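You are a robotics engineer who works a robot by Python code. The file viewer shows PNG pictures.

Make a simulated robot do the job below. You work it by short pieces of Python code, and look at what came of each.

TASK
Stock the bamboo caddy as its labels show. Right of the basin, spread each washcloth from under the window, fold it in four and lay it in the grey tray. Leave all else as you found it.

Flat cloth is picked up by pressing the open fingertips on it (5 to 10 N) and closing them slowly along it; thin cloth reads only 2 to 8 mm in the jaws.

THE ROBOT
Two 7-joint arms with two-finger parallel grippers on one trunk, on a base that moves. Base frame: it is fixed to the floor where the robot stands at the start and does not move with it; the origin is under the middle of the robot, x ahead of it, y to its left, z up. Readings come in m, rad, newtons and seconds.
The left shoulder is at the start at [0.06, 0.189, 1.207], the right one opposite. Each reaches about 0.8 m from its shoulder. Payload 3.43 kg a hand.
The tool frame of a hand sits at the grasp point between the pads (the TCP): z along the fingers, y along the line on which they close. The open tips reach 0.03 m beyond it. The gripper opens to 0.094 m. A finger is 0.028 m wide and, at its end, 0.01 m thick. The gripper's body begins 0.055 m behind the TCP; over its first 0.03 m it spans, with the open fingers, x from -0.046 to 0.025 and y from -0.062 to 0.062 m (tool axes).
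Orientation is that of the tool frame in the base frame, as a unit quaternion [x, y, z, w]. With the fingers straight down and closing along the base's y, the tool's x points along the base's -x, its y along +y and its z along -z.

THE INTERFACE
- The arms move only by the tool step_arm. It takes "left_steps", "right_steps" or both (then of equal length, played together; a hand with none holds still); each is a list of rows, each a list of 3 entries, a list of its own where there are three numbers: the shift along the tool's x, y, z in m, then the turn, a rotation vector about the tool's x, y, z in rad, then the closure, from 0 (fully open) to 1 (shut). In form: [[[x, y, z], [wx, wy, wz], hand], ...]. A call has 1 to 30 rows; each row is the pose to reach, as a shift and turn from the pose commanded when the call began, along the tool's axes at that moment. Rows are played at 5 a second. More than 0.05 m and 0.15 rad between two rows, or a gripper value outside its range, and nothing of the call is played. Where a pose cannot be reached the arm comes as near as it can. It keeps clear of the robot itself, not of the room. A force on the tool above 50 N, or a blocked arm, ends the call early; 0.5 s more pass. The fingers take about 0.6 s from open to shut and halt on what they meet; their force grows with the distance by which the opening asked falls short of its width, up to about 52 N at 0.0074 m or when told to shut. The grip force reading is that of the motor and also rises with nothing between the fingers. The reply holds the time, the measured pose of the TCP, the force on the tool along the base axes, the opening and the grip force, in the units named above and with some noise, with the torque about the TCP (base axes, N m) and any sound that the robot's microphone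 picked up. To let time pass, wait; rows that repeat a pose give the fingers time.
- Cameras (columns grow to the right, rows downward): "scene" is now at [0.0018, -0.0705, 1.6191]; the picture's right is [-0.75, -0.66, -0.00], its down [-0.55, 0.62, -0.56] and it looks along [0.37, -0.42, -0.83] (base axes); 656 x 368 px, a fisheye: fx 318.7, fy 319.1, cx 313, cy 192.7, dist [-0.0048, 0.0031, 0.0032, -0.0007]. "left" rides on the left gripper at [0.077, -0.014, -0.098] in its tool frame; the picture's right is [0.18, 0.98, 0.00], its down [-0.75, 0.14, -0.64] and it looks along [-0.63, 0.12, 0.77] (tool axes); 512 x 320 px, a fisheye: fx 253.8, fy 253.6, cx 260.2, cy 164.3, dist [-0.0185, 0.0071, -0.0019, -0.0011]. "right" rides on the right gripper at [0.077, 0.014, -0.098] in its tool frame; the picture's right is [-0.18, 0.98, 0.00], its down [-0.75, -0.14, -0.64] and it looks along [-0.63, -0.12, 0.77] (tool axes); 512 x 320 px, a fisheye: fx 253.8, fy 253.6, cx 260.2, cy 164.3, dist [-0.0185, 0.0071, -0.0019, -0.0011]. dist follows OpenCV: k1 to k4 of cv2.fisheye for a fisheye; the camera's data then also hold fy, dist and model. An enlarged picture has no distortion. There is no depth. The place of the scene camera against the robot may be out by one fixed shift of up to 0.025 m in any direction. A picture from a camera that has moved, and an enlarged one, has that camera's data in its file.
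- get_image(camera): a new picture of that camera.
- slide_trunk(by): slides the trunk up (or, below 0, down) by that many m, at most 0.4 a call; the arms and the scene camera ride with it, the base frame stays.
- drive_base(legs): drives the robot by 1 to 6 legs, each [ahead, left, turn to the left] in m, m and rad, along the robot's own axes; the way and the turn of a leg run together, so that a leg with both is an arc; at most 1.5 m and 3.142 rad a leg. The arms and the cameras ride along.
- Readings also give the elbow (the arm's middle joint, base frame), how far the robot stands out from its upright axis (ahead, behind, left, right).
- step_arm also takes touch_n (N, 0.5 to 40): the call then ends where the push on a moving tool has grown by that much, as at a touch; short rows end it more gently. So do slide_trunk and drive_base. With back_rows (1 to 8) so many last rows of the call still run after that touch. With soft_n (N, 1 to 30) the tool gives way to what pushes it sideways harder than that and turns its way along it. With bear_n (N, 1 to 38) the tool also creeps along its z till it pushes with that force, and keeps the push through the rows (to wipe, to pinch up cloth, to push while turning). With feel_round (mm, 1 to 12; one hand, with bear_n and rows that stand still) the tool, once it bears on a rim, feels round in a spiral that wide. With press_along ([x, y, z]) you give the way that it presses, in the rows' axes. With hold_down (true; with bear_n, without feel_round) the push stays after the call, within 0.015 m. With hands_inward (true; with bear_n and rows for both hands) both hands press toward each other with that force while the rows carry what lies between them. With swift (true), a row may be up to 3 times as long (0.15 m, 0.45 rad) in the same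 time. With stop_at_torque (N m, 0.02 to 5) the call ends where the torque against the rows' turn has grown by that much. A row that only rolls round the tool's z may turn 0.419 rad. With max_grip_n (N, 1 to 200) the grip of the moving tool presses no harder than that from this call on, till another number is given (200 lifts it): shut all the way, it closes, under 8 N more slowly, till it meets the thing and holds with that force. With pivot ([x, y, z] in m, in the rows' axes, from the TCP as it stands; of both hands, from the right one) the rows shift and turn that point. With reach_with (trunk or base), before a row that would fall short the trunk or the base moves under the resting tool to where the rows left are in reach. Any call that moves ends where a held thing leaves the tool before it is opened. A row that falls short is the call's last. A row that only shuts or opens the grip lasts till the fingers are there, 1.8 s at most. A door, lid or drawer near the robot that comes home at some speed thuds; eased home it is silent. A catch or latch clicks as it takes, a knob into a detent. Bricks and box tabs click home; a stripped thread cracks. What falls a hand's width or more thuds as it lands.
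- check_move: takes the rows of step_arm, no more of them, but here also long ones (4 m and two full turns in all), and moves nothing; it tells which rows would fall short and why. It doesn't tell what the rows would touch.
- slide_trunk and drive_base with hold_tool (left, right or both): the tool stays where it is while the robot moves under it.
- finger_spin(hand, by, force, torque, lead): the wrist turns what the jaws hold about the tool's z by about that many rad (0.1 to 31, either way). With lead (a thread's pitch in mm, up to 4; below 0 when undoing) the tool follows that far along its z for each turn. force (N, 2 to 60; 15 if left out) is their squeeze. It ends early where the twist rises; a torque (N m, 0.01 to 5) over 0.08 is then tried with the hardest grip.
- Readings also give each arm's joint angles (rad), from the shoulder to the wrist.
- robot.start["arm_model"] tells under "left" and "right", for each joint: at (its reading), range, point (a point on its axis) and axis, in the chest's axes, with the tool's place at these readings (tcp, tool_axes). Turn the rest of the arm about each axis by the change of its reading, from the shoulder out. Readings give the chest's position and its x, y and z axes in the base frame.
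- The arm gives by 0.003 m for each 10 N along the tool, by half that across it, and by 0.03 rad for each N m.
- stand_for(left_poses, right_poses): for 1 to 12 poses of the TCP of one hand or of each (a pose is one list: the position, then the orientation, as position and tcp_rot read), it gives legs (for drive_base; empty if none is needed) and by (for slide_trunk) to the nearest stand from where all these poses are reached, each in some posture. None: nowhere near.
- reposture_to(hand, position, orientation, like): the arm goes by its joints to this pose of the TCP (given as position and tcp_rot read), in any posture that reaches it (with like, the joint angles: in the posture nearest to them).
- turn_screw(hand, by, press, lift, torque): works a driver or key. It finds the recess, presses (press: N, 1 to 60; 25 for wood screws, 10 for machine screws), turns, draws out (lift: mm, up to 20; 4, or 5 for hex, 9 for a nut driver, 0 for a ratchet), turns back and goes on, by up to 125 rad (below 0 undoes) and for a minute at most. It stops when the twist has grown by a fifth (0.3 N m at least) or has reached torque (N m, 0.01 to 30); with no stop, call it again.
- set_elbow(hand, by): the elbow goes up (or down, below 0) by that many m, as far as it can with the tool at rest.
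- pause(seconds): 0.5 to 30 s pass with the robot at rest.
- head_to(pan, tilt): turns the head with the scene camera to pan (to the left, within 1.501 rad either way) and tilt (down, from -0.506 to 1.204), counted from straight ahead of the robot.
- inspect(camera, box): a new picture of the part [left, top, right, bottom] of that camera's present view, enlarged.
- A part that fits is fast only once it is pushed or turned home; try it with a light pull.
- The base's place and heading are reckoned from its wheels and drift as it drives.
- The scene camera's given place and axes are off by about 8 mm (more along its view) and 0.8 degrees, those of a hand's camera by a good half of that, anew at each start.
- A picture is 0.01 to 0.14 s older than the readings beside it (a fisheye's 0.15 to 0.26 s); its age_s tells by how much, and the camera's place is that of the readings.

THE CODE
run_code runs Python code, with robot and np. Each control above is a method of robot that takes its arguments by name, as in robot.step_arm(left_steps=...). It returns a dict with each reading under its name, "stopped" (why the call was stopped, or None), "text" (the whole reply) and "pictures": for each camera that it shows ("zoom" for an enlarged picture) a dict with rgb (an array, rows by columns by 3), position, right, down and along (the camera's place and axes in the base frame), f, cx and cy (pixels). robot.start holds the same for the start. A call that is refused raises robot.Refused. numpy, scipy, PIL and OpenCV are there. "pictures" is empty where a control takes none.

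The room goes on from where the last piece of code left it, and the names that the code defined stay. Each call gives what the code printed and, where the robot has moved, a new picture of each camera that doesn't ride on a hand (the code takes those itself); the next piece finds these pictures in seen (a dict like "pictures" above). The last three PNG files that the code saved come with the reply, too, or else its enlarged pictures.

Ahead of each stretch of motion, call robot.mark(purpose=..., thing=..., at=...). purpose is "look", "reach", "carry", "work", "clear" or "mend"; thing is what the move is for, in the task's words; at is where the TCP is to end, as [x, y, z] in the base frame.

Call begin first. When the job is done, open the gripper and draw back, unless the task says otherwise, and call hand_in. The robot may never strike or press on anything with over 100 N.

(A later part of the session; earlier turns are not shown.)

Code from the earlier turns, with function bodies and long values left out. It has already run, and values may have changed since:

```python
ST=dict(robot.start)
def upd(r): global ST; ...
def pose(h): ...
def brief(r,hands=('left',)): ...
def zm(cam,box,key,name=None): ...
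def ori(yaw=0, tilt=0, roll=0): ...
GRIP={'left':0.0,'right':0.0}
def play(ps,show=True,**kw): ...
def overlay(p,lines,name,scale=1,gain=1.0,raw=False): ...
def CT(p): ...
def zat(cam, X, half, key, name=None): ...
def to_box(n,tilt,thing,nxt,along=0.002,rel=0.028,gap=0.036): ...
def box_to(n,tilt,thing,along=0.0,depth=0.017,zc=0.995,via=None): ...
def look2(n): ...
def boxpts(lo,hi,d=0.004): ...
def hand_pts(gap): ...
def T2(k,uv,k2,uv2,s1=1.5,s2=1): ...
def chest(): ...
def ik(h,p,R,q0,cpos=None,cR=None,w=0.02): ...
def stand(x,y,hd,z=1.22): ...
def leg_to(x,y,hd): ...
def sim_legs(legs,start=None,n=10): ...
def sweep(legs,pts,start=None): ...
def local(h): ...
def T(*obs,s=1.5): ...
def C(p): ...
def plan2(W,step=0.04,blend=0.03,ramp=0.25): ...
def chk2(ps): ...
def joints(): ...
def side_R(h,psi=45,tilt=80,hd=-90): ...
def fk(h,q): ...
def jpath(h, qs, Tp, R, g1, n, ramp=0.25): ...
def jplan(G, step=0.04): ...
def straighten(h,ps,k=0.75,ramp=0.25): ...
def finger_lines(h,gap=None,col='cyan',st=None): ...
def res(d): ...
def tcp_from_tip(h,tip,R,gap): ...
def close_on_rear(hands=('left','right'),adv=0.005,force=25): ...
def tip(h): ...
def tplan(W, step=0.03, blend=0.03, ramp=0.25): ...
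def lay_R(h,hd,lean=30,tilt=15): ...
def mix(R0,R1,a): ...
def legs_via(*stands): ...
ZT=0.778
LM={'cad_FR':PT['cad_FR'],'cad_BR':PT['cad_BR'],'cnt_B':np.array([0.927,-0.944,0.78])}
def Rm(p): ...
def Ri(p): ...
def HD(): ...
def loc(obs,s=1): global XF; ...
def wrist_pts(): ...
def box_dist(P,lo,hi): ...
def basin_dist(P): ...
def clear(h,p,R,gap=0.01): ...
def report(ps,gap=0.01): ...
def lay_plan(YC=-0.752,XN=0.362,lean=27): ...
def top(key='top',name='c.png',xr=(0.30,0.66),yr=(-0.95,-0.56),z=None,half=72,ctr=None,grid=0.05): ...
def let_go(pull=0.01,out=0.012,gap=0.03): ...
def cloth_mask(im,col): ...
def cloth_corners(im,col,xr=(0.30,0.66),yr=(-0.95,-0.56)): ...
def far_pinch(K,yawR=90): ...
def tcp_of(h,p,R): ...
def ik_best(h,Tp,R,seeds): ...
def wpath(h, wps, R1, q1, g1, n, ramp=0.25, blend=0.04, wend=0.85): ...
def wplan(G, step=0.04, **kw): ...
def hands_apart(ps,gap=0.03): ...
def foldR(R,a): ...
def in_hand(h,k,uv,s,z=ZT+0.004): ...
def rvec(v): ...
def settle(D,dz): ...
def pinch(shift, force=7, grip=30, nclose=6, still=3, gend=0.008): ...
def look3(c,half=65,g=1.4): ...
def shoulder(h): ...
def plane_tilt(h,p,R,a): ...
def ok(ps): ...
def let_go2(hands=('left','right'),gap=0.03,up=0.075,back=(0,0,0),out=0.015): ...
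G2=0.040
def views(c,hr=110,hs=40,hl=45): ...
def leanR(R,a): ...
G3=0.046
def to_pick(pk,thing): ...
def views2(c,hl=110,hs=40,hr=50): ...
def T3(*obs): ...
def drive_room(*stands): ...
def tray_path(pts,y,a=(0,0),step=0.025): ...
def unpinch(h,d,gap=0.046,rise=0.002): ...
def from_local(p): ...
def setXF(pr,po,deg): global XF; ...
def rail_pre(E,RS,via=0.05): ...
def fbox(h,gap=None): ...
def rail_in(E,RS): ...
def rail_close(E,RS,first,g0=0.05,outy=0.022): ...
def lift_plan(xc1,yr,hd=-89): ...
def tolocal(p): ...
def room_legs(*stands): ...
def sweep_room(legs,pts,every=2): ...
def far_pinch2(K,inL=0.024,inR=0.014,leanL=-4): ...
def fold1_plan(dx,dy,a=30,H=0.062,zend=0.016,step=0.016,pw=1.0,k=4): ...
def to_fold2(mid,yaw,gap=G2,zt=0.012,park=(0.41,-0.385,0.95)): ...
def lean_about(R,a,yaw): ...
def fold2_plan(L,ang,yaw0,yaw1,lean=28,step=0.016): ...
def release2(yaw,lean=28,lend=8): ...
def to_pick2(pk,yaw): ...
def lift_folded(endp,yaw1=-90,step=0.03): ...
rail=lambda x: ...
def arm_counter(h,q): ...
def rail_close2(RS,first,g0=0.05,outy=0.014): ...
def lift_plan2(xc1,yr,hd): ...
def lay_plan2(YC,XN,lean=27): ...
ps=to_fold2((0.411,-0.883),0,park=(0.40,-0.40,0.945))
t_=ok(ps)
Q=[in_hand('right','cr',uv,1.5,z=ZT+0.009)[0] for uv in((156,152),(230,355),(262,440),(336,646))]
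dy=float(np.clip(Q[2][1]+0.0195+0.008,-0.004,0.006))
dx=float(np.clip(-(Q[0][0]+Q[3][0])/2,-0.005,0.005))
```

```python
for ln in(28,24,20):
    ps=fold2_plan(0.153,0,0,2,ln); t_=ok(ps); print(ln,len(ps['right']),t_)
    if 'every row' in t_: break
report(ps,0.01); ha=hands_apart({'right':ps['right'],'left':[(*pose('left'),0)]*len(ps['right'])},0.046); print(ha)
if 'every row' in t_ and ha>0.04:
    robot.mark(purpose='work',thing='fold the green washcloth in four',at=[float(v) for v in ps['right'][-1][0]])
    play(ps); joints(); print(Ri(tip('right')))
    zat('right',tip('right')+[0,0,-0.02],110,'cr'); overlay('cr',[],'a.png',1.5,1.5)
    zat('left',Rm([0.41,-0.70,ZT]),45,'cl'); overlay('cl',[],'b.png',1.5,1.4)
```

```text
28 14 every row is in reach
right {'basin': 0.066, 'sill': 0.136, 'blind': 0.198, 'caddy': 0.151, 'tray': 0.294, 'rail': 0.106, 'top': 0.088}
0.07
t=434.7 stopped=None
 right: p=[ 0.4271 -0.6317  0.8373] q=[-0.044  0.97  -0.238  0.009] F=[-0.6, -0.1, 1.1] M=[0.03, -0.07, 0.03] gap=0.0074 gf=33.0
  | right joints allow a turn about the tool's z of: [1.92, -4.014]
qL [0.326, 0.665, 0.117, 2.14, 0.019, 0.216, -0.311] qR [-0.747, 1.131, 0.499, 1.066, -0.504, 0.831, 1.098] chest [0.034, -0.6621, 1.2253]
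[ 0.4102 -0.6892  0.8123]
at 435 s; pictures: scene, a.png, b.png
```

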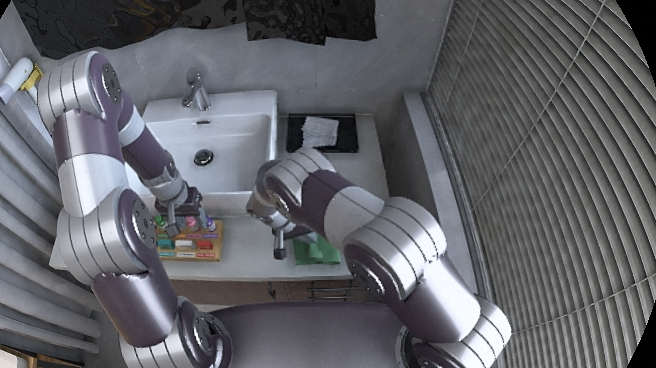

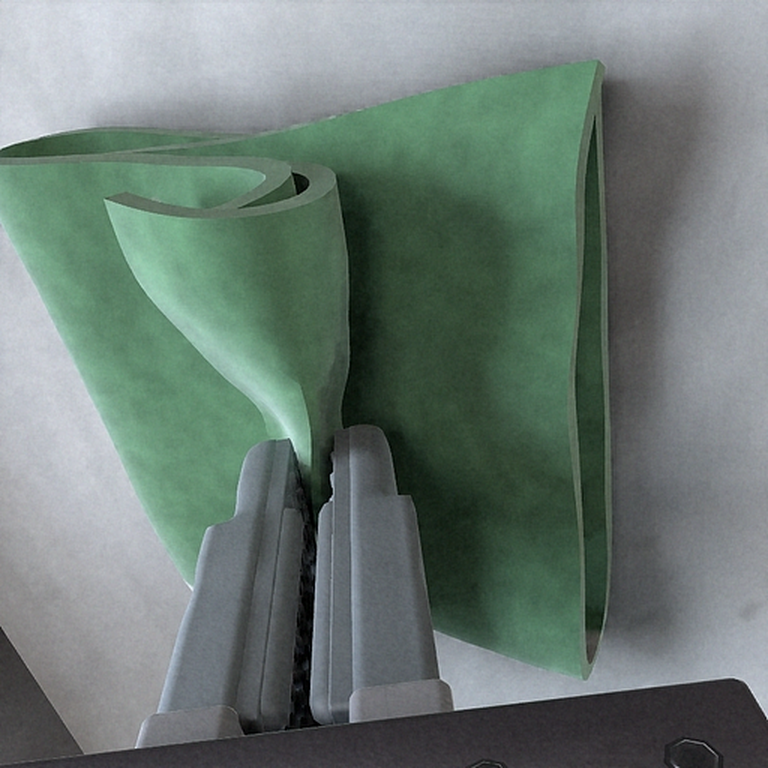

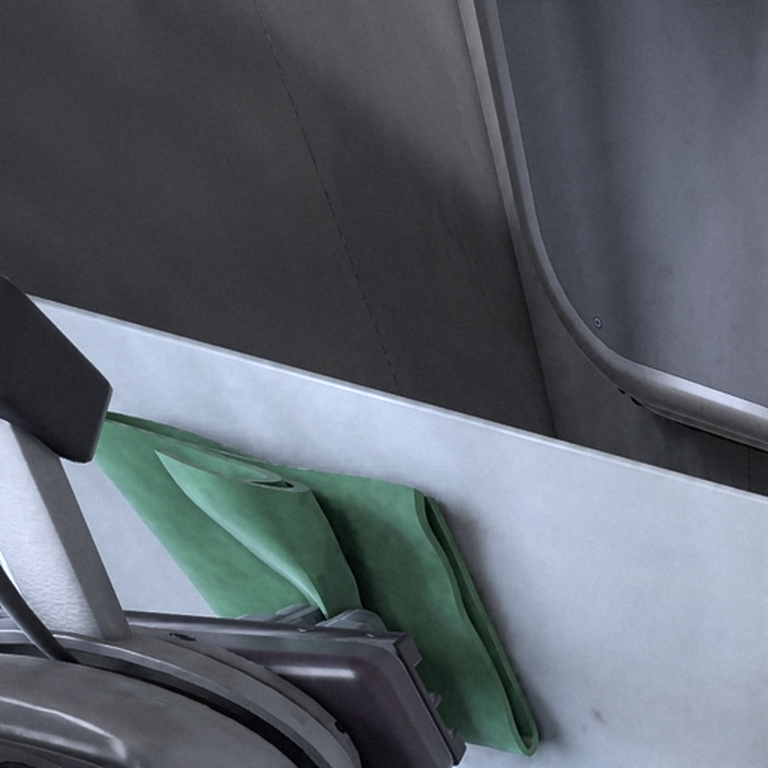

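```python
ps=release2(2); t_=ok(ps); print(t_); print(hands_apart({'right':ps['right'],'left':[(*pose('left'),0)]*len(ps['right'])},0.046)); report(ps,0.045)
if 'every row' in t_:
    robot.mark(purpose='clear',thing='green washcloth',at=[float(v) for v in ps['right'][-1][0]])
    play(ps); joints()
    zat('right',Rm([0.41,-0.70,ZT]),100,'cr'); overlay('cr',[],'a.png',1.5,1.5)
    zat('left',Rm([0.41,-0.70,ZT]),45,'cl'); overlay('cl',[],'b.png',1.5,1.4)
    im=top(z=ZT+0.012,xr=(0.30,0.55),yr=(-0.85,-0.56))
```

```text
every row is in reach
0.072
right {'basin': 0.068, 'sill': 0.311, 'blind': 0.373, 'caddy': 0.151, 'tray': 0.296, 'rail': 0.262, 'top': 0.089}
t=437.0 stopped=None
 right: p=[ 0.426  -0.6165  0.9088] q=[-0.049  0.996 -0.071  0.003] F=[-0.7, 0.2, 0.1] M=[-0.03, -0.1, 0.02] gap=0.0452 gf=0.1
  | right joints allow a turn about the tool's z of: [2.269, -3.84]
qL [0.326, 0.665, 0.117, 2.14, 0.019, 0.216, -0.312] qR [-0.654, 0.763, 0.572, 1.372, -0.239, 0.525, 0.794] chest [0.034, -0.6622, 1.2253]
at 437 s; pictures: scene, a.png, b.png, c.png
```

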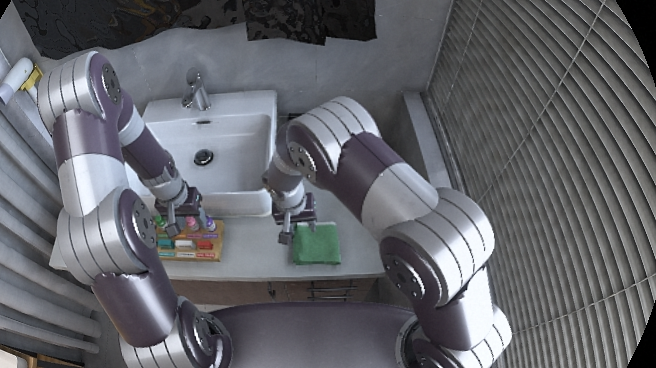

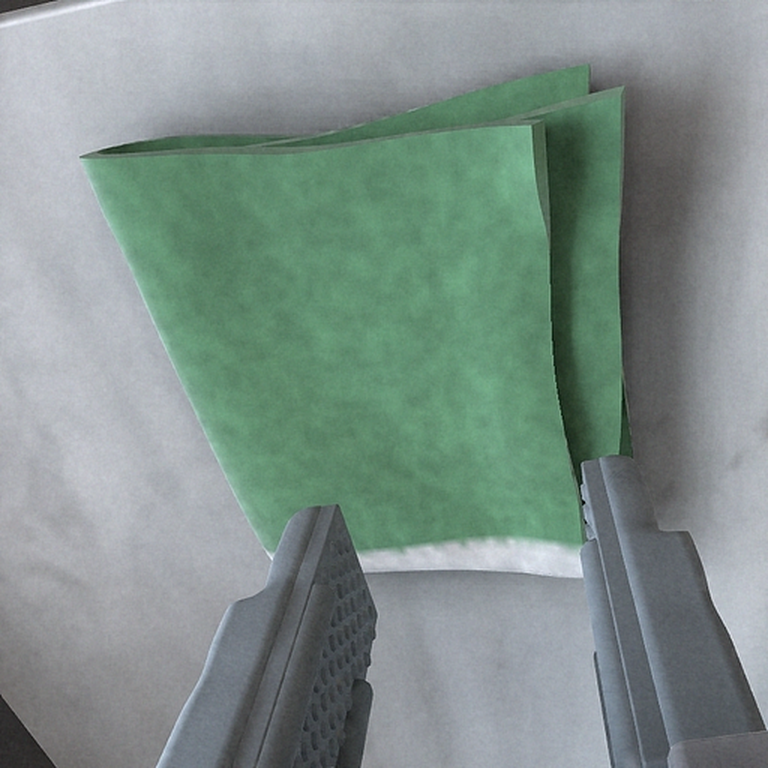

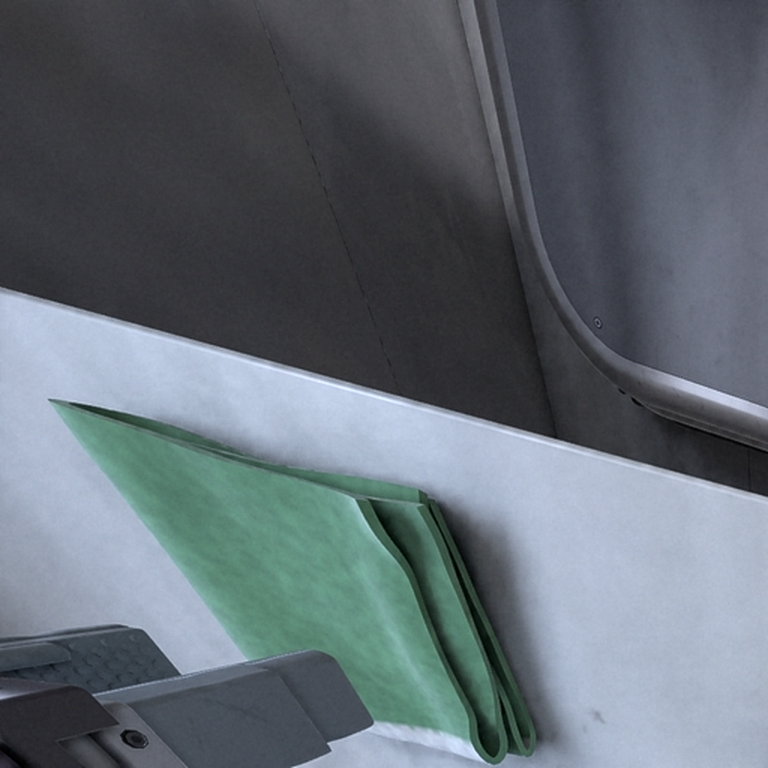

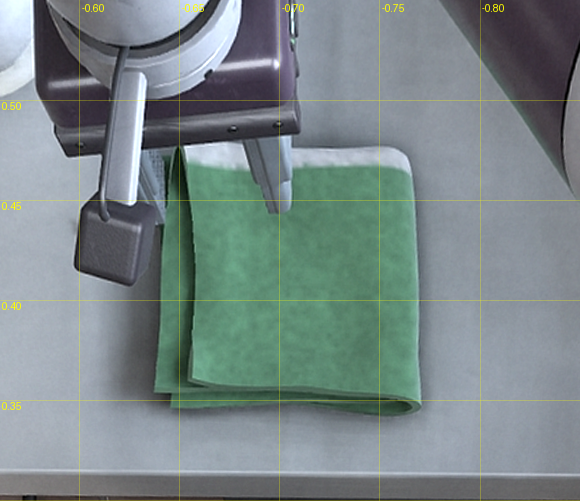

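```python
ps=to_pick2((0.409,-0.7355),1); t_=ok(ps); print(len(ps['left']),t_); report(ps,G3); ha=hands_apart(ps,G3); print(ha)
if 'every row' in t_ and ha>0.035:
    robot.mark(purpose='reach',thing='folded green washcloth',at=[float(v) for v in ps['left'][-1][0]-[0,0,0.025]])
    play(ps); joints()
    zat('left',tip('left')+[0,0,-0.02],110,'cl'); overlay('cl',fbox('left'),'a.png',1.5,1.4)
    zat('right',Rm([0.41,-0.72,ZT+0.01]),55,'cr'); overlay('cr',[],'b.png',1.5,1.5)
```

```text
{'left': array([-0.6104,  0.8899,  0.6458,  1.2733, -0.0084,  0.3329,  0.6691]), 'right': array([ 0.009 ,  0.2782,  0.7527,  1.8842,  0.0098,  0.2256, -0.0519])}
11 every row is in reach
left {'basin': 0.093, 'sill': 0.24, 'blind': 0.302, 'caddy': 0.067, 'tray': 0.302, 'rail': 0.199, 'top': 0.121}
right {'basin': 0.1, 'sill': 0.117, 'blind': 0.153, 'caddy': 0.2, 'tray': 0.328, 'rail': 0.11, 'top': 0.182}
0.055
t=440.2 stopped=None
 left: p=[ 0.4234 -0.6955  0.8458] q=[-0.039  0.999  0.002 -0.003] F=[-0.3, -0.5, -0.5] M=[0.05, -0.05, 0.0] gap=0.046 gf=0.1
 right: p=[ 0.3892 -0.8443  0.9702] q=[-0.028  1.    -0.003  0.001] F=[-0.7, 0.1, -0.2] M=[-0.01, -0.11, 0.01] gap=0.0484 gf=0.0
  | left joints allow a turn about the tool's z of: [3.665, -2.269] | right joints allow a turn about the tool's z of: [2.967, -2.967]
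qL [-0.609, 1.131, 0.143, 1.632, -0.009, 0.241, 0.672] qR [-0.003, 0.298, 0.703, 1.927, -0.024, 0.208, -0.002] chest [0.0341, -0.6647, 1.2253]
at 440 s; pictures: scene, a.png, b.png
```

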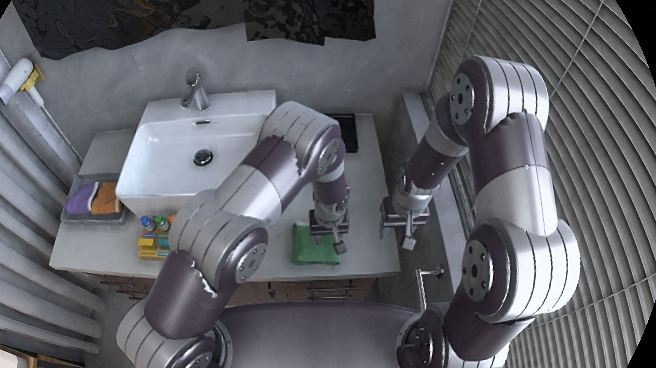

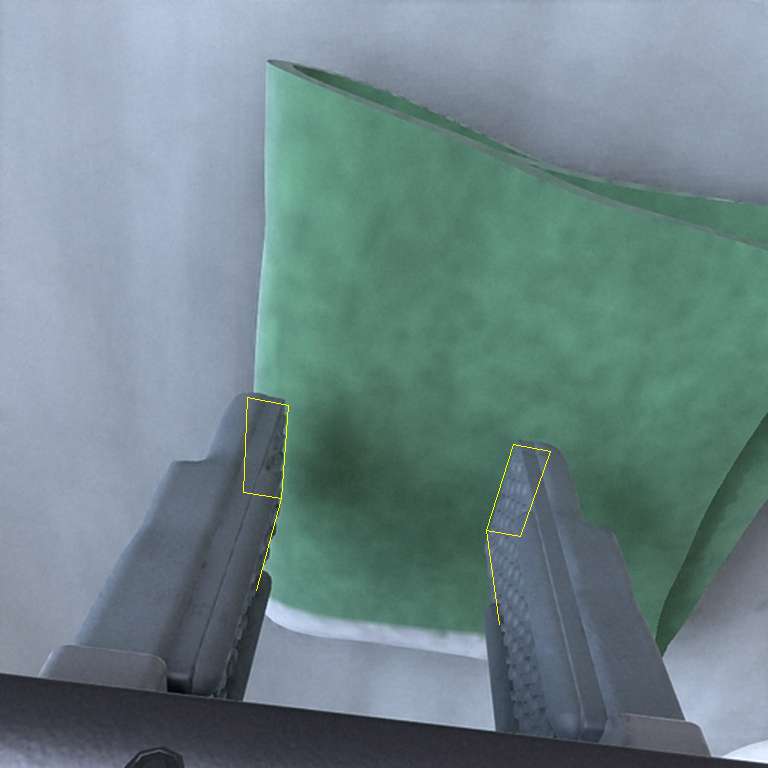

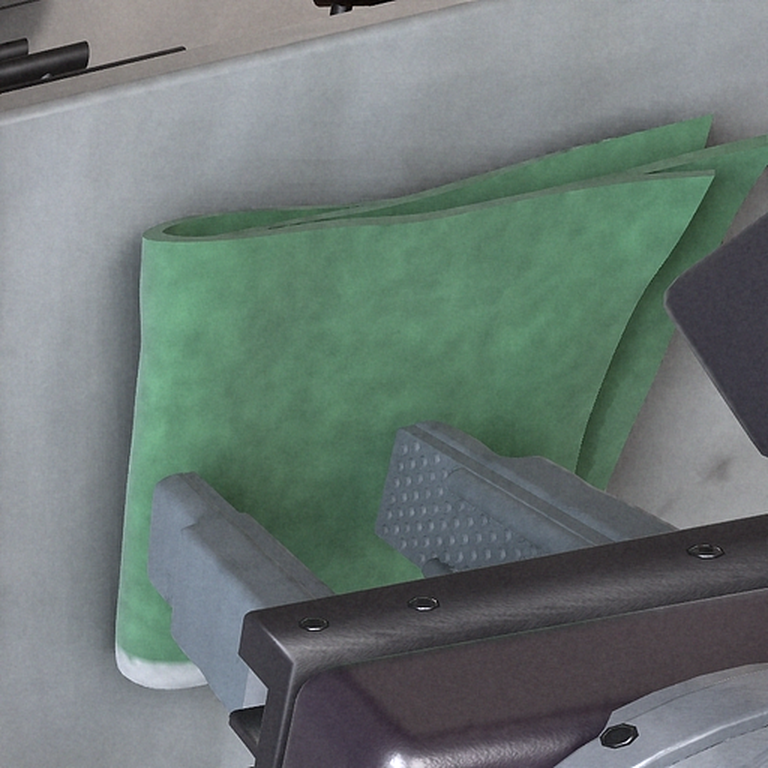

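```python
Q=[in_hand('left','cl',uv,1.5,z=ZT+z)[0] for uv,z in(((268,62),0.012),((264,240),0.013),((254,392),0.013),((400,647),0.02),((470,140),0.014))]; print(np.round(Q,4))
dy=float(np.clip(Q[2][1]+0.023+0.010,-0.005,0.005)); dx=float(np.clip(-(Q[3][0]+Q[4][0])/2,-0.006,0.006)); print(dx,dy)
robot.mark(purpose='reach',thing='folded green washcloth',at=[float(v) for v in pose('left')[0]+rvec([dx,dy,-0.023])])
t,R=pose('left'); d=rvec([dx,dy,0])
play({'left':[(t+d*0.6+[0,0,-0.004],R,GRIP['left']),(t+d+[0,0,-0.011],R,GRIP['left']),(t+d+[0,0,-0.018],R,GRIP['left'])]},touch_n=4)
pinch({'left':[-0.017,1,0]},gend=0.015)
print(Ri(tip('left')))
zat('left',tip('left')+[0,0,0.0],110,'cl'); overlay('cl',[],'a.png',1.5,1.4)
zat('right',Rm([0.41,-0.72,ZT+0.01]),55,'cr'); overlay('cr',[],'b.png',1.5,1.5)
zat('scene',Rm([0.41,-0.71,0.79]),35,'cs'); overlay('cs',[],'c.png',1.25,1.4)
```

```text
[[ 0.0624 -0.0336  0.056 ]
 [ 0.0338 -0.0328  0.0549]
 [ 0.0011 -0.0335  0.0547]
 [-0.0669  0.0127  0.0475]
 [ 0.0582  0.0038  0.0542]]
0.004307515333602085 -0.0004585433699079936
t=442.0 stopped=None
 left: p=[ 0.4286 -0.6946  0.8277] q=[-0.039  0.999  0.002 -0.003] F=[-0.1, -1.1, 1.1] M=[0.04, -0.04, 0.0] gap=0.046 gf=0.0
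  | left joints allow a turn about the tool's z of: [3.665, -2.269]
t=444.7 stopped=None
 left: p=[ 0.4276 -0.6796  0.824 ] q=[-0.038  0.999  0.003  0.   ] F=[-0.7, -2.4, 6.4] M=[0.01, 0.01, 0.04] gap=0.0125 gf=25.5
  | left joints allow a turn about the tool's z of: [3.665, -2.443]
[ 0.4124 -0.7207  0.793 ]
at 447 s; pictures: scene, a.png, b.png, c.png
```

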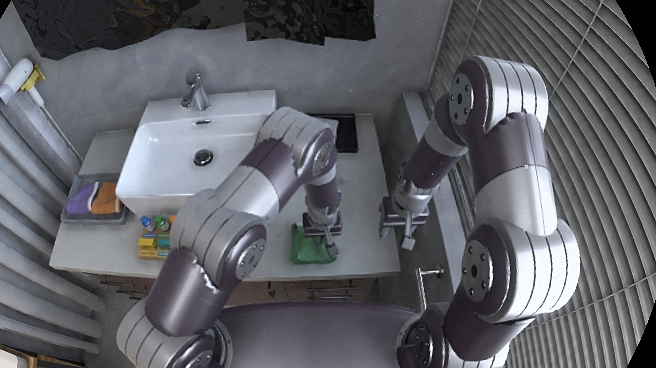

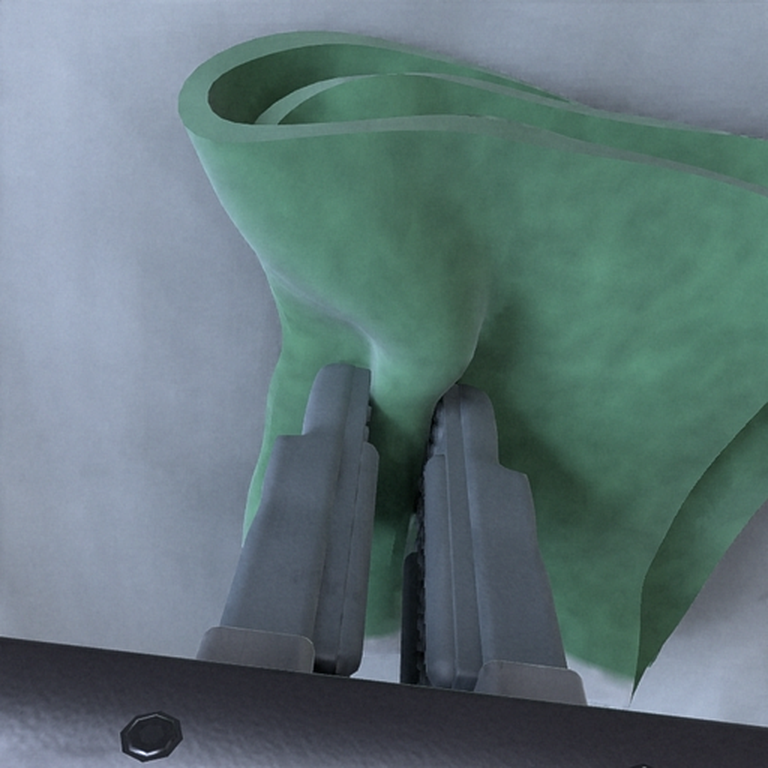

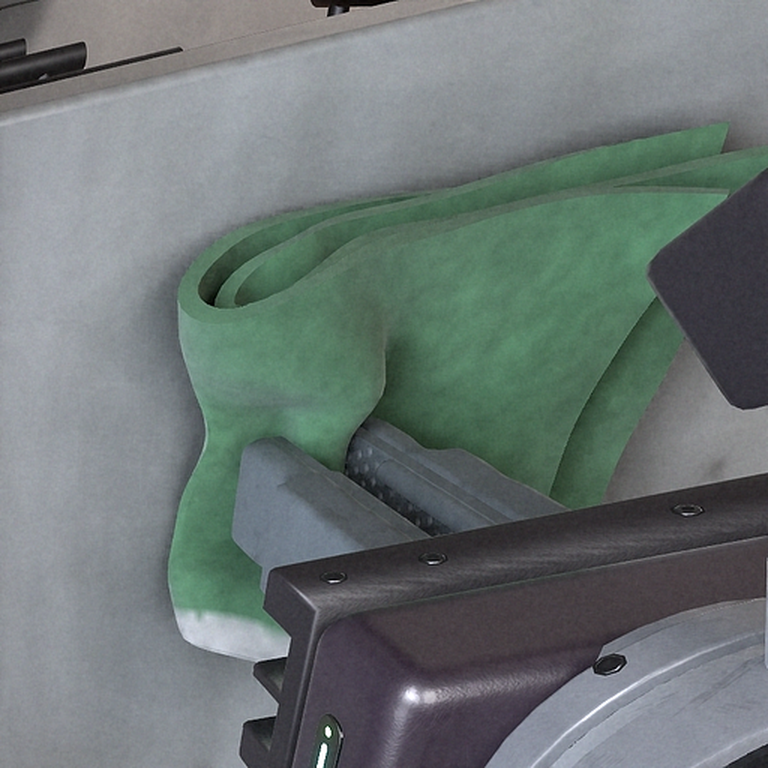

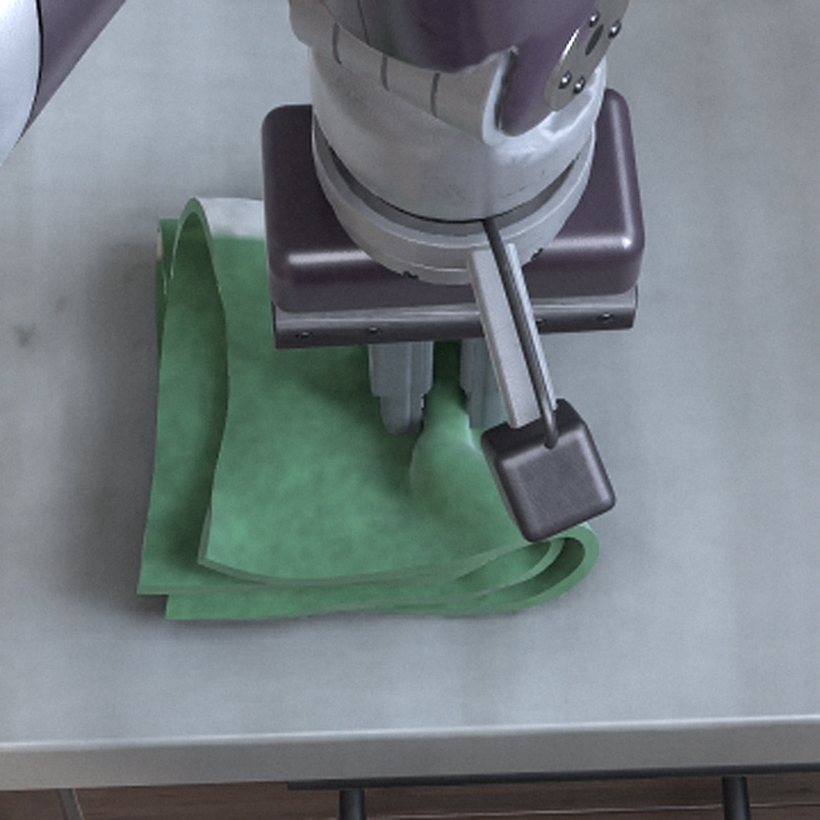

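```python
ps=lift_folded([0.415,-0.50,1.04],step=0.032); print(len(ps['left'])); t_=ok(ps); print(t_); report(ps,0.015)
if 'every row' in t_:
    robot.mark(purpose='carry',thing='folded green washcloth',at=[float(v) for v in ps['left'][-1][0]])
    play(ps); joints()
    zat('left',tip('left')+[0,0,-0.03],110,'cl'); overlay('cl',[],'a.png',1.25,1.4)
    zat('scene',tip('left')-[0,0,0.06],55,'cs'); overlay('cs',[],'b.png',1.25,1.4)
    print(local('left'),local('right'),ST['stands out'])
```

```text
20
every row is in reach
left {'basin': 0.113, 'sill': 0.256, 'blind': 0.318, 'caddy': 0.177, 'tray': 0.295, 'rail': 0.212, 'top': 0.108}
t=452.1 stopped=None
 left: p=[ 0.4178 -0.4568  1.0683] q=[ 0.685  0.728 -0.001 -0.002] F=[-0.6, -1.1, -0.7] M=[0.12, -0.09, 0.16] gap=0.0097 gf=29.1
  | left joints allow a turn about the tool's z of: [1.396, -4.538]
qL [0.024, 0.394, 0.113, 2.129, -0.003, 0.506, -1.555] qR [-0.003, 0.3, 0.703, 1.925, -0.024, 0.209, -0.003] chest [0.0338, -0.6635, 1.2253]
[0.3878 0.196 ] [ 0.3502 -0.1901] [0.44, 0.26, 0.3, 0.26]
at 453 s; pictures: scene, a.png, b.png
```

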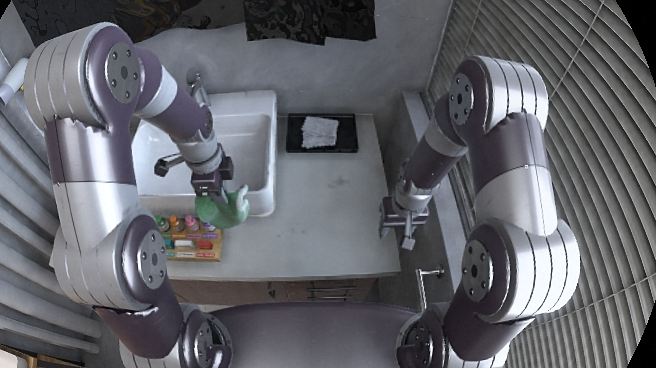

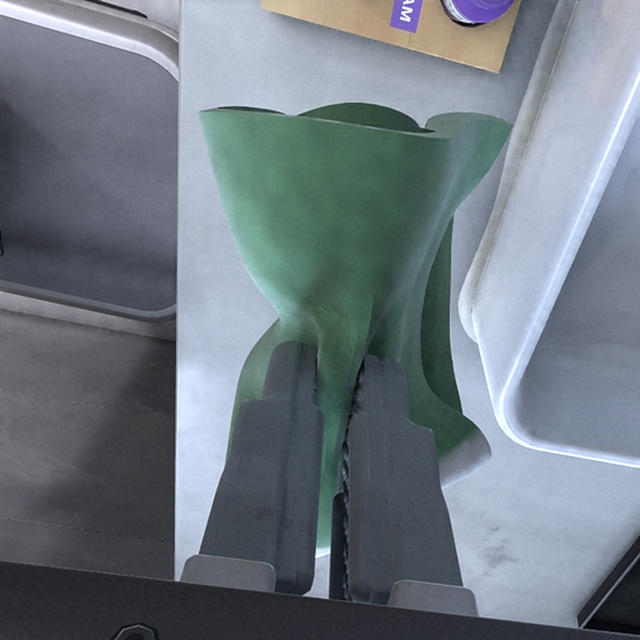

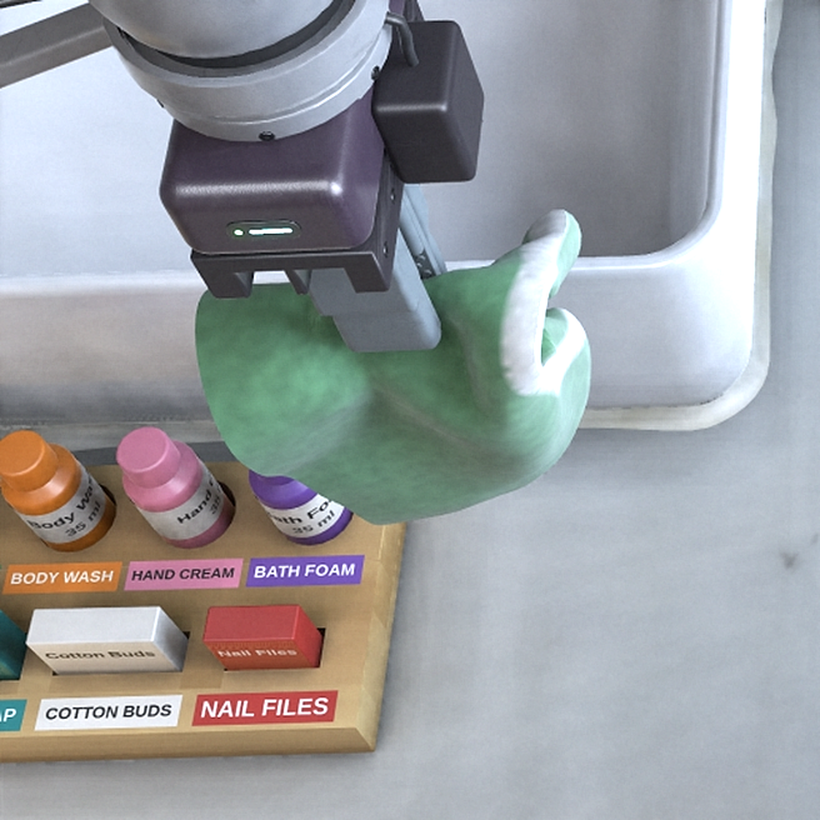

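```python
legs=room_legs((0.04,-0.17,0))
robot.mark(purpose='carry',thing='folded green washcloth',at=[float(v) for v in Rm([0.428,0.026,1.07])])
r=upd(robot.drive_base(legs=legs)); brief(r); print(r['robot x, y, heading'])
zm('scene',[290,190,430,310],'S15a'); overlay('S15a',[([Rm(LM[n])],'red') for n in('cad_FR','cad_BR','cad_FL','cad_BL')],'a.png',1.5,1.3)
zm('scene',[160,130,300,270],'S15b'); overlay('S15b',[],'b.png',1.5,1.3)
overlay('tray2',[],'c.png',1.5,1.4)
```

```text
t=456.2 stopped=None
 left: p=[0.396  0.059  1.0681] q=[ 0.671  0.741 -0.001 -0.002] F=[-0.3, -0.5, -0.9] M=[0.06, -0.05, 0.11] gap=0.0097 gf=29.5
[0.0184, -0.166, 0.066]
at 457 s; pictures: scene, a.png, b.png, c.png
```

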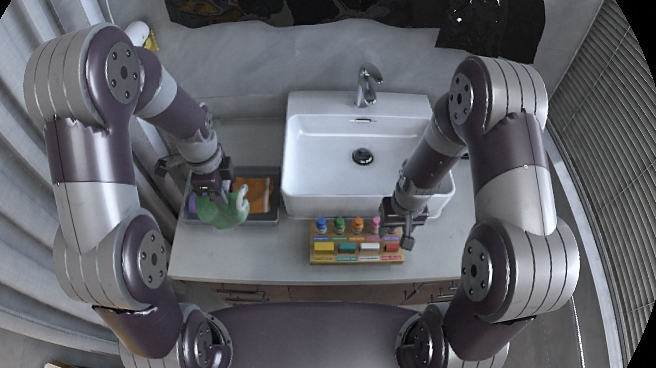

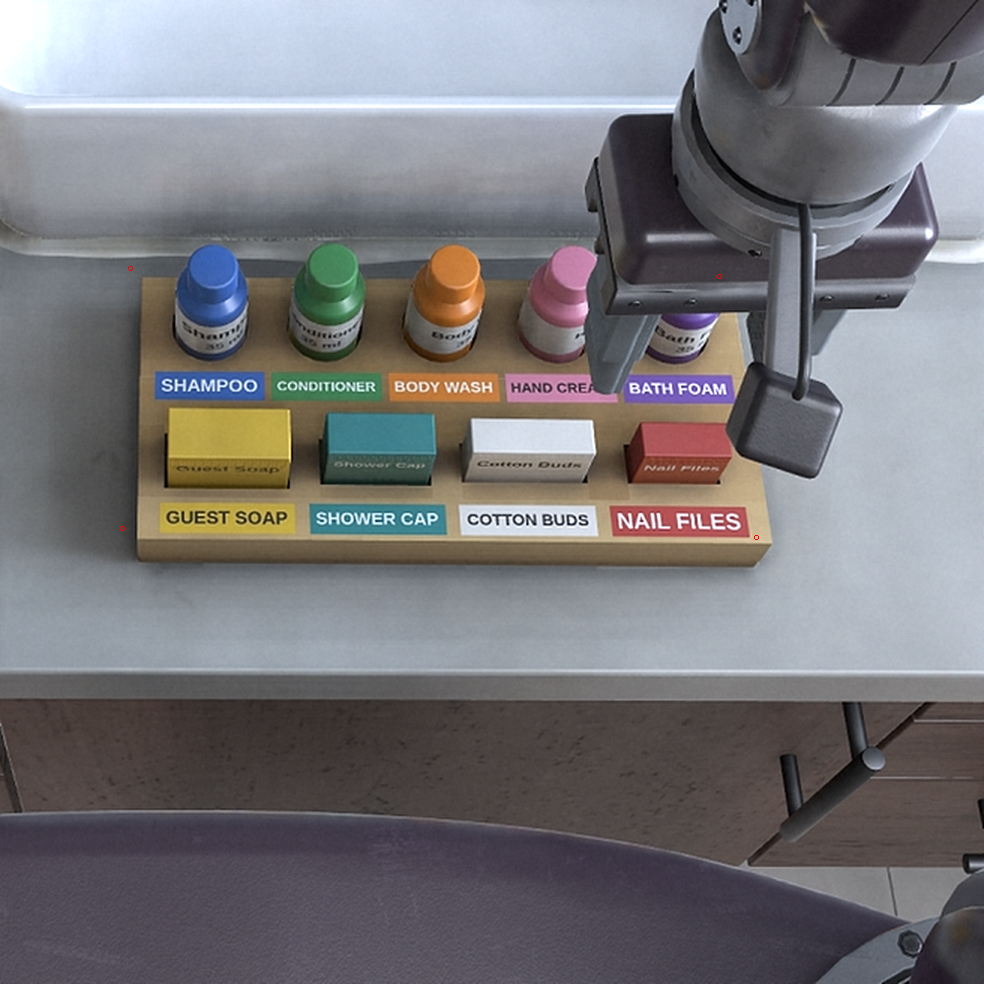

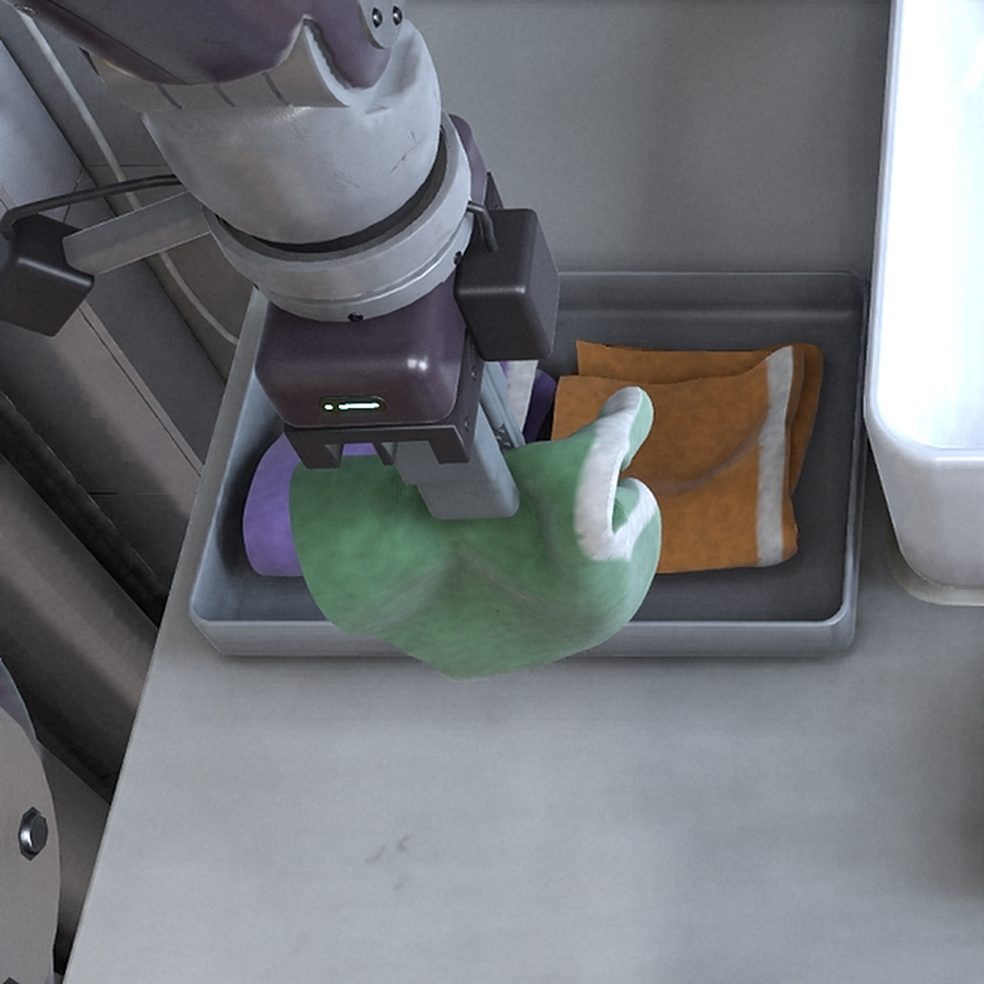

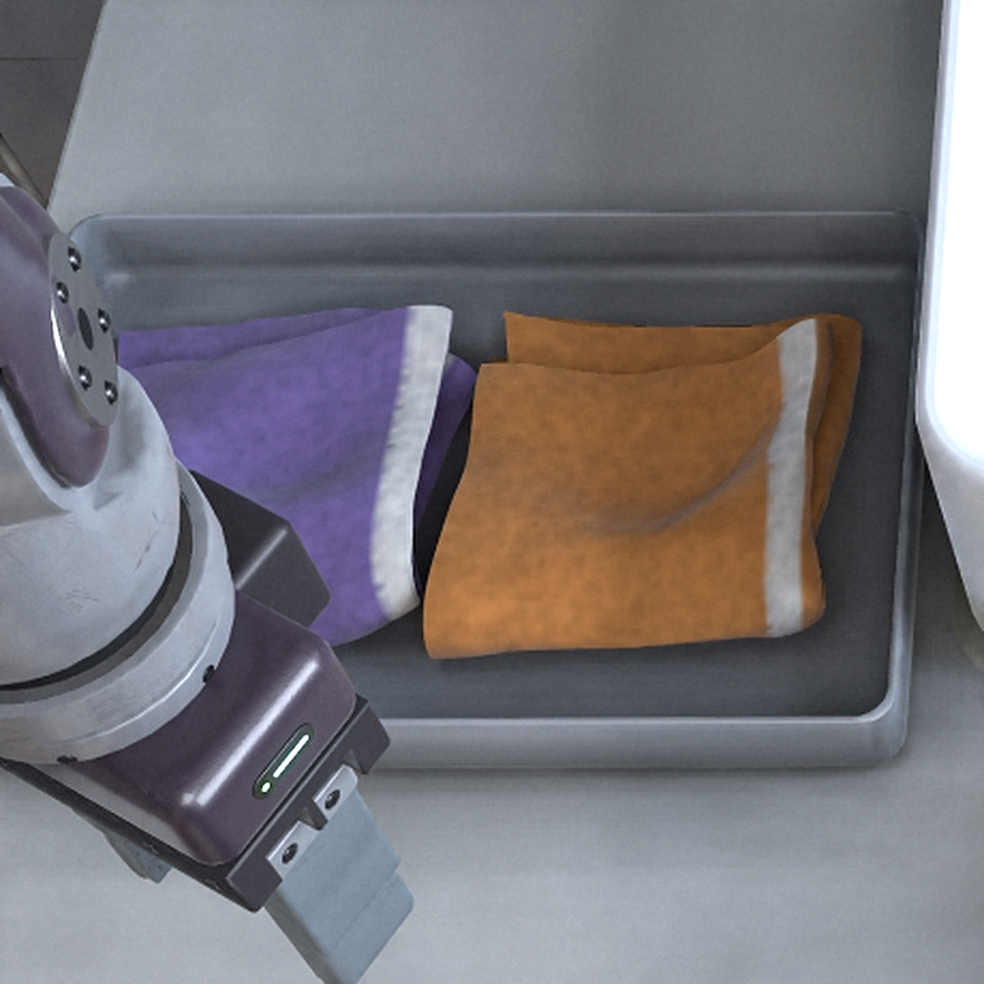

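```python
loc([('cad_FL','S15a',138,539),('cad_FR','S15a',772,544),('cad_BL','S15a',142,279)],s=1.5)
RT=ori(HD()-90,0); YT=0.070
ps=tray_path([(0.54,1.035),(0.615,1.01),(0.642,0.978)],YT); t_=ok(ps); print(len(ps['left']),t_); report(ps,0.015)
if 'every row' in t_:
    robot.mark(purpose='carry',thing='folded green washcloth',at=[float(v) for v in Rm([0.575,YT,0.865])])
    play(ps); joints()
    views2(tip('left')-[0,0,0.10],110,45,50); print(Ri(tip('left')))
```

```text
XF [-0.0318  0.0065  0.0664] deg 3.8054376285703597 res [-0.0004  0.0003  0.     -0.0004  0.0004  0.    ]
10 every row is in reach
left {'basin': 0.161, 'sill': 1.034, 'blind': 1.071, 'caddy': 0.244, 'tray': 0.69, 'rail': 0.987, 'top': 0.283}
t=459.9 stopped=None
 left: p=[0.602  0.1179 1.0082] q=[ 0.683  0.731 -0.001  0.001] F=[-0.1, -0.2, -0.6] M=[0.01, -0.01, 0.16] gap=0.0097 gf=29.2
  | left joints allow a turn about the tool's z of: [0.0, 0.0]
qL [0.099, 1.133, -0.079, 1.126, 0.003, 0.96, -1.674] qR [-0.002, 0.298, 0.705, 1.929, -0.007, 0.208, -0.023] chest [0.0221, -0.1653, 1.2254]
[0.6398 0.069  0.9772]
at 460 s; pictures: scene, a.png, b.png, c.png
```

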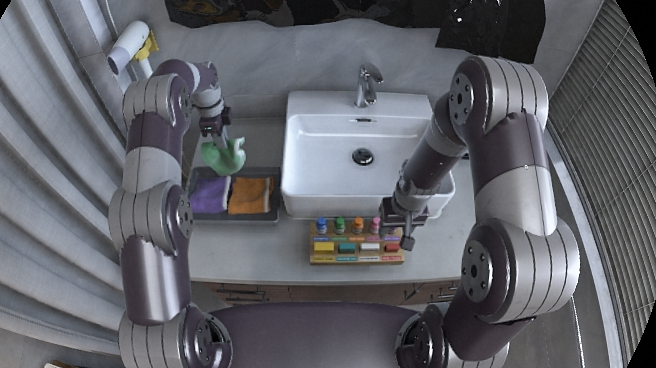

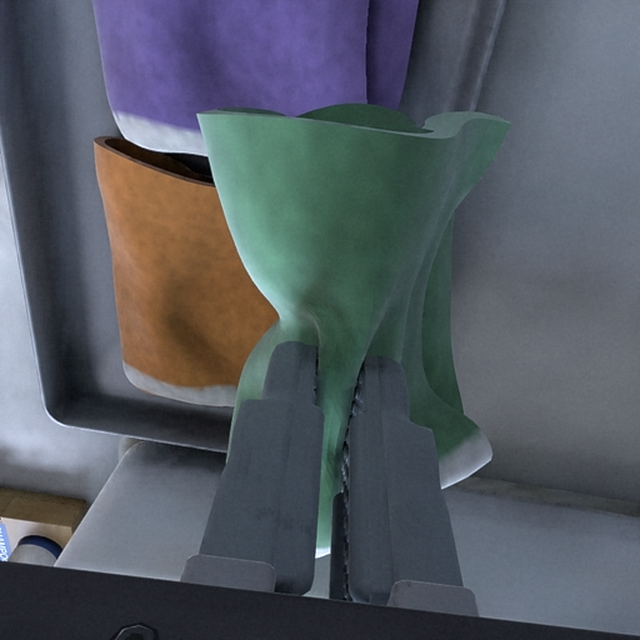

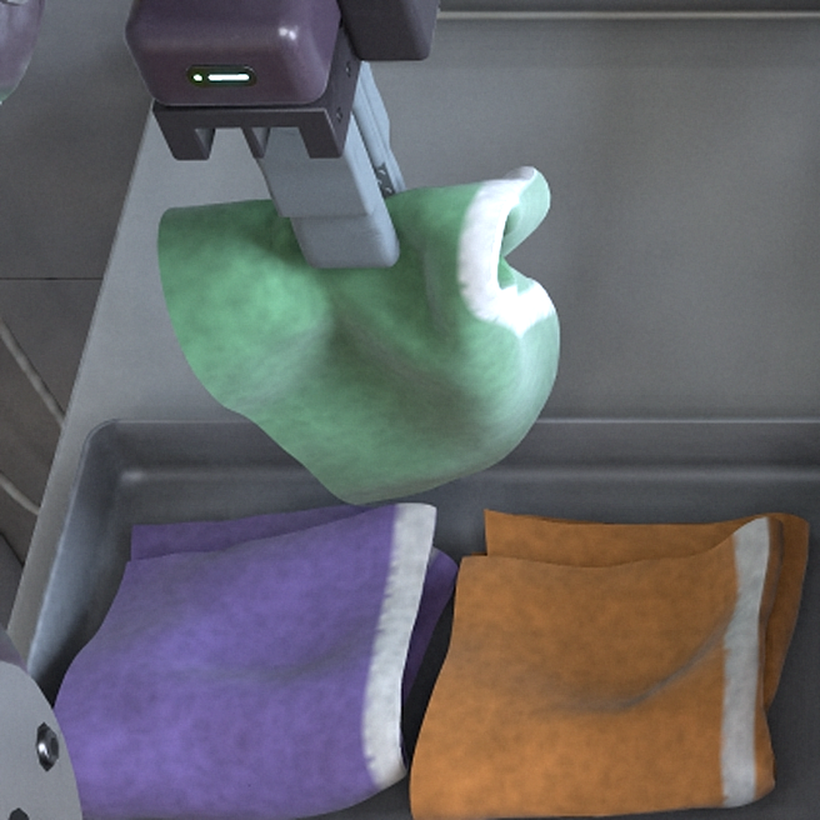

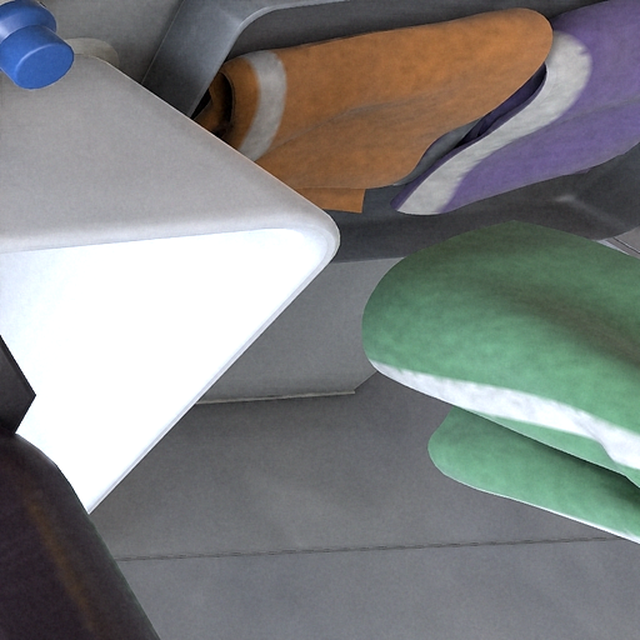

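```python
for a,b in(((355,503),(510,222)),((557,350),(363,335)),((530,170),(432,452))): X,e=T(('cs',*a),('cr',*b),s=1.25); print(np.round(Ri(X),4),e)
X,e=T(('cs',433,508),('cr',393,208),s=1.25); print('purple far right',np.round(Ri(X),4),e)
X,e=T(('cs',487,511),('cr',362,212),s=1.25); print('orange far left',np.round(Ri(X),4),e)
X,e=T(('cs',385,745),('cr',575,55),s=1.25); print('purple hump',np.round(Ri(X),4),e)
zat('right',tip('left')-[0,0,0.06],45,'cr2'); overlay('cr2',[],'a.png',1.75,1.3)
```

```text
[0.6309 0.1046 0.8384] [0.0009, 0.0009]
[0.674  0.0294 0.8722] [0.0009, 0.0009]
[0.7096 0.0351 0.9235] [0.0048, 0.0048]
purple far right [0.6483 0.0856 0.8089] [0.0016, 0.0016]
orange far left [0.6445 0.064  0.8124] [0.0014, 0.0014]
purple hump [0.5376 0.0852 0.8189] [0.0033, 0.0033]
at 460 s; pictures: a.png
```

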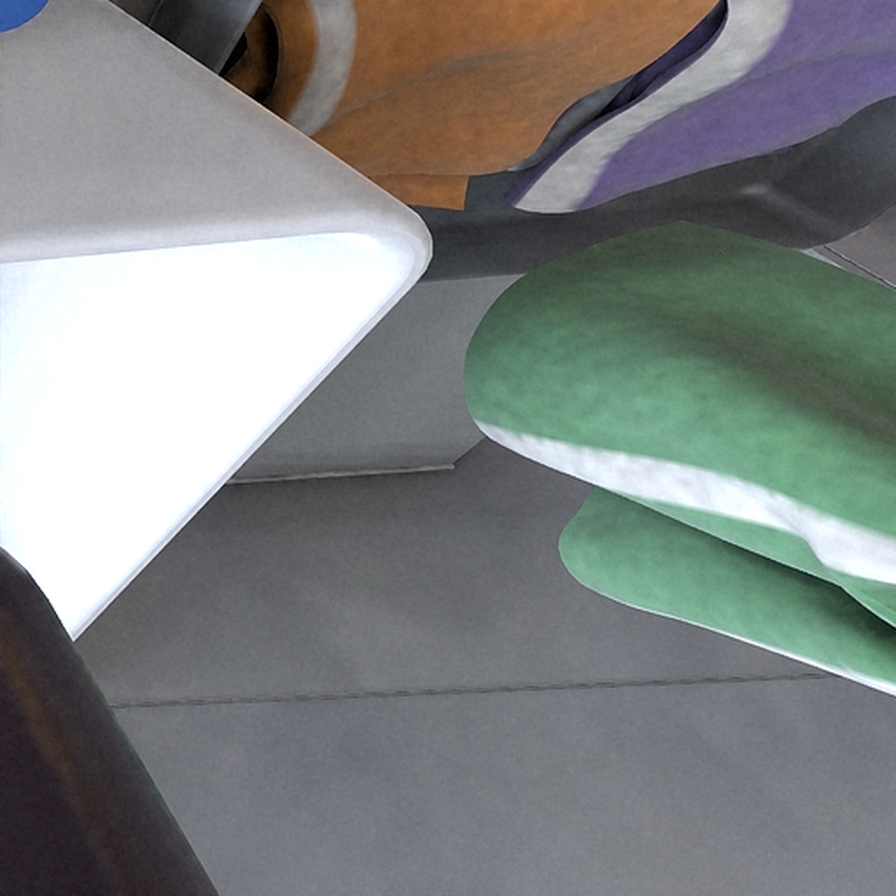

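```python
YT=0.067
ps=tray_path([(0.646,0.957),(0.620,0.942),(0.590,0.917),(0.568,0.886),(0.562,0.862)],YT,step=0.013); t_=ok(ps); print(len(ps['left']),t_); report(ps,0.015)
if 'every row' in t_:
    robot.mark(purpose='carry',thing='lay the green washcloth in the grey tray',at=[float(v) for v in Rm([0.566,YT,0.869])])
    play(ps); joints(); print(Ri(tip('left')))
    views2(Rm([0.58,0.06,0.83]),110,40,40)
```

```text
13 every row is in reach
left {'basin': 0.118, 'sill': 1.05, 'blind': 1.111, 'caddy': 0.206, 'tray': 0.665, 'rail': 1.013, 'top': 0.167}
t=463.9 stopped=None
 left: p=[0.5261 0.1113 0.8943] q=[ 0.683  0.731 -0.001  0.001] F=[-0.3, -0.7, -0.8] M=[0.08, -0.03, 0.15] gap=0.0097 gf=29.1
  | left joints allow a turn about the tool's z of: [1.222, -4.712]
qL [0.112, 1.094, 0.133, 1.401, 0.005, 0.511, -1.689] qR [-0.002, 0.3, 0.703, 1.927, -0.007, 0.208, -0.023] chest [0.0221, -0.1653, 1.2254]
[0.5637 0.0674 0.8633]
at 464 s; pictures: scene, a.png, b.png, c.png
```

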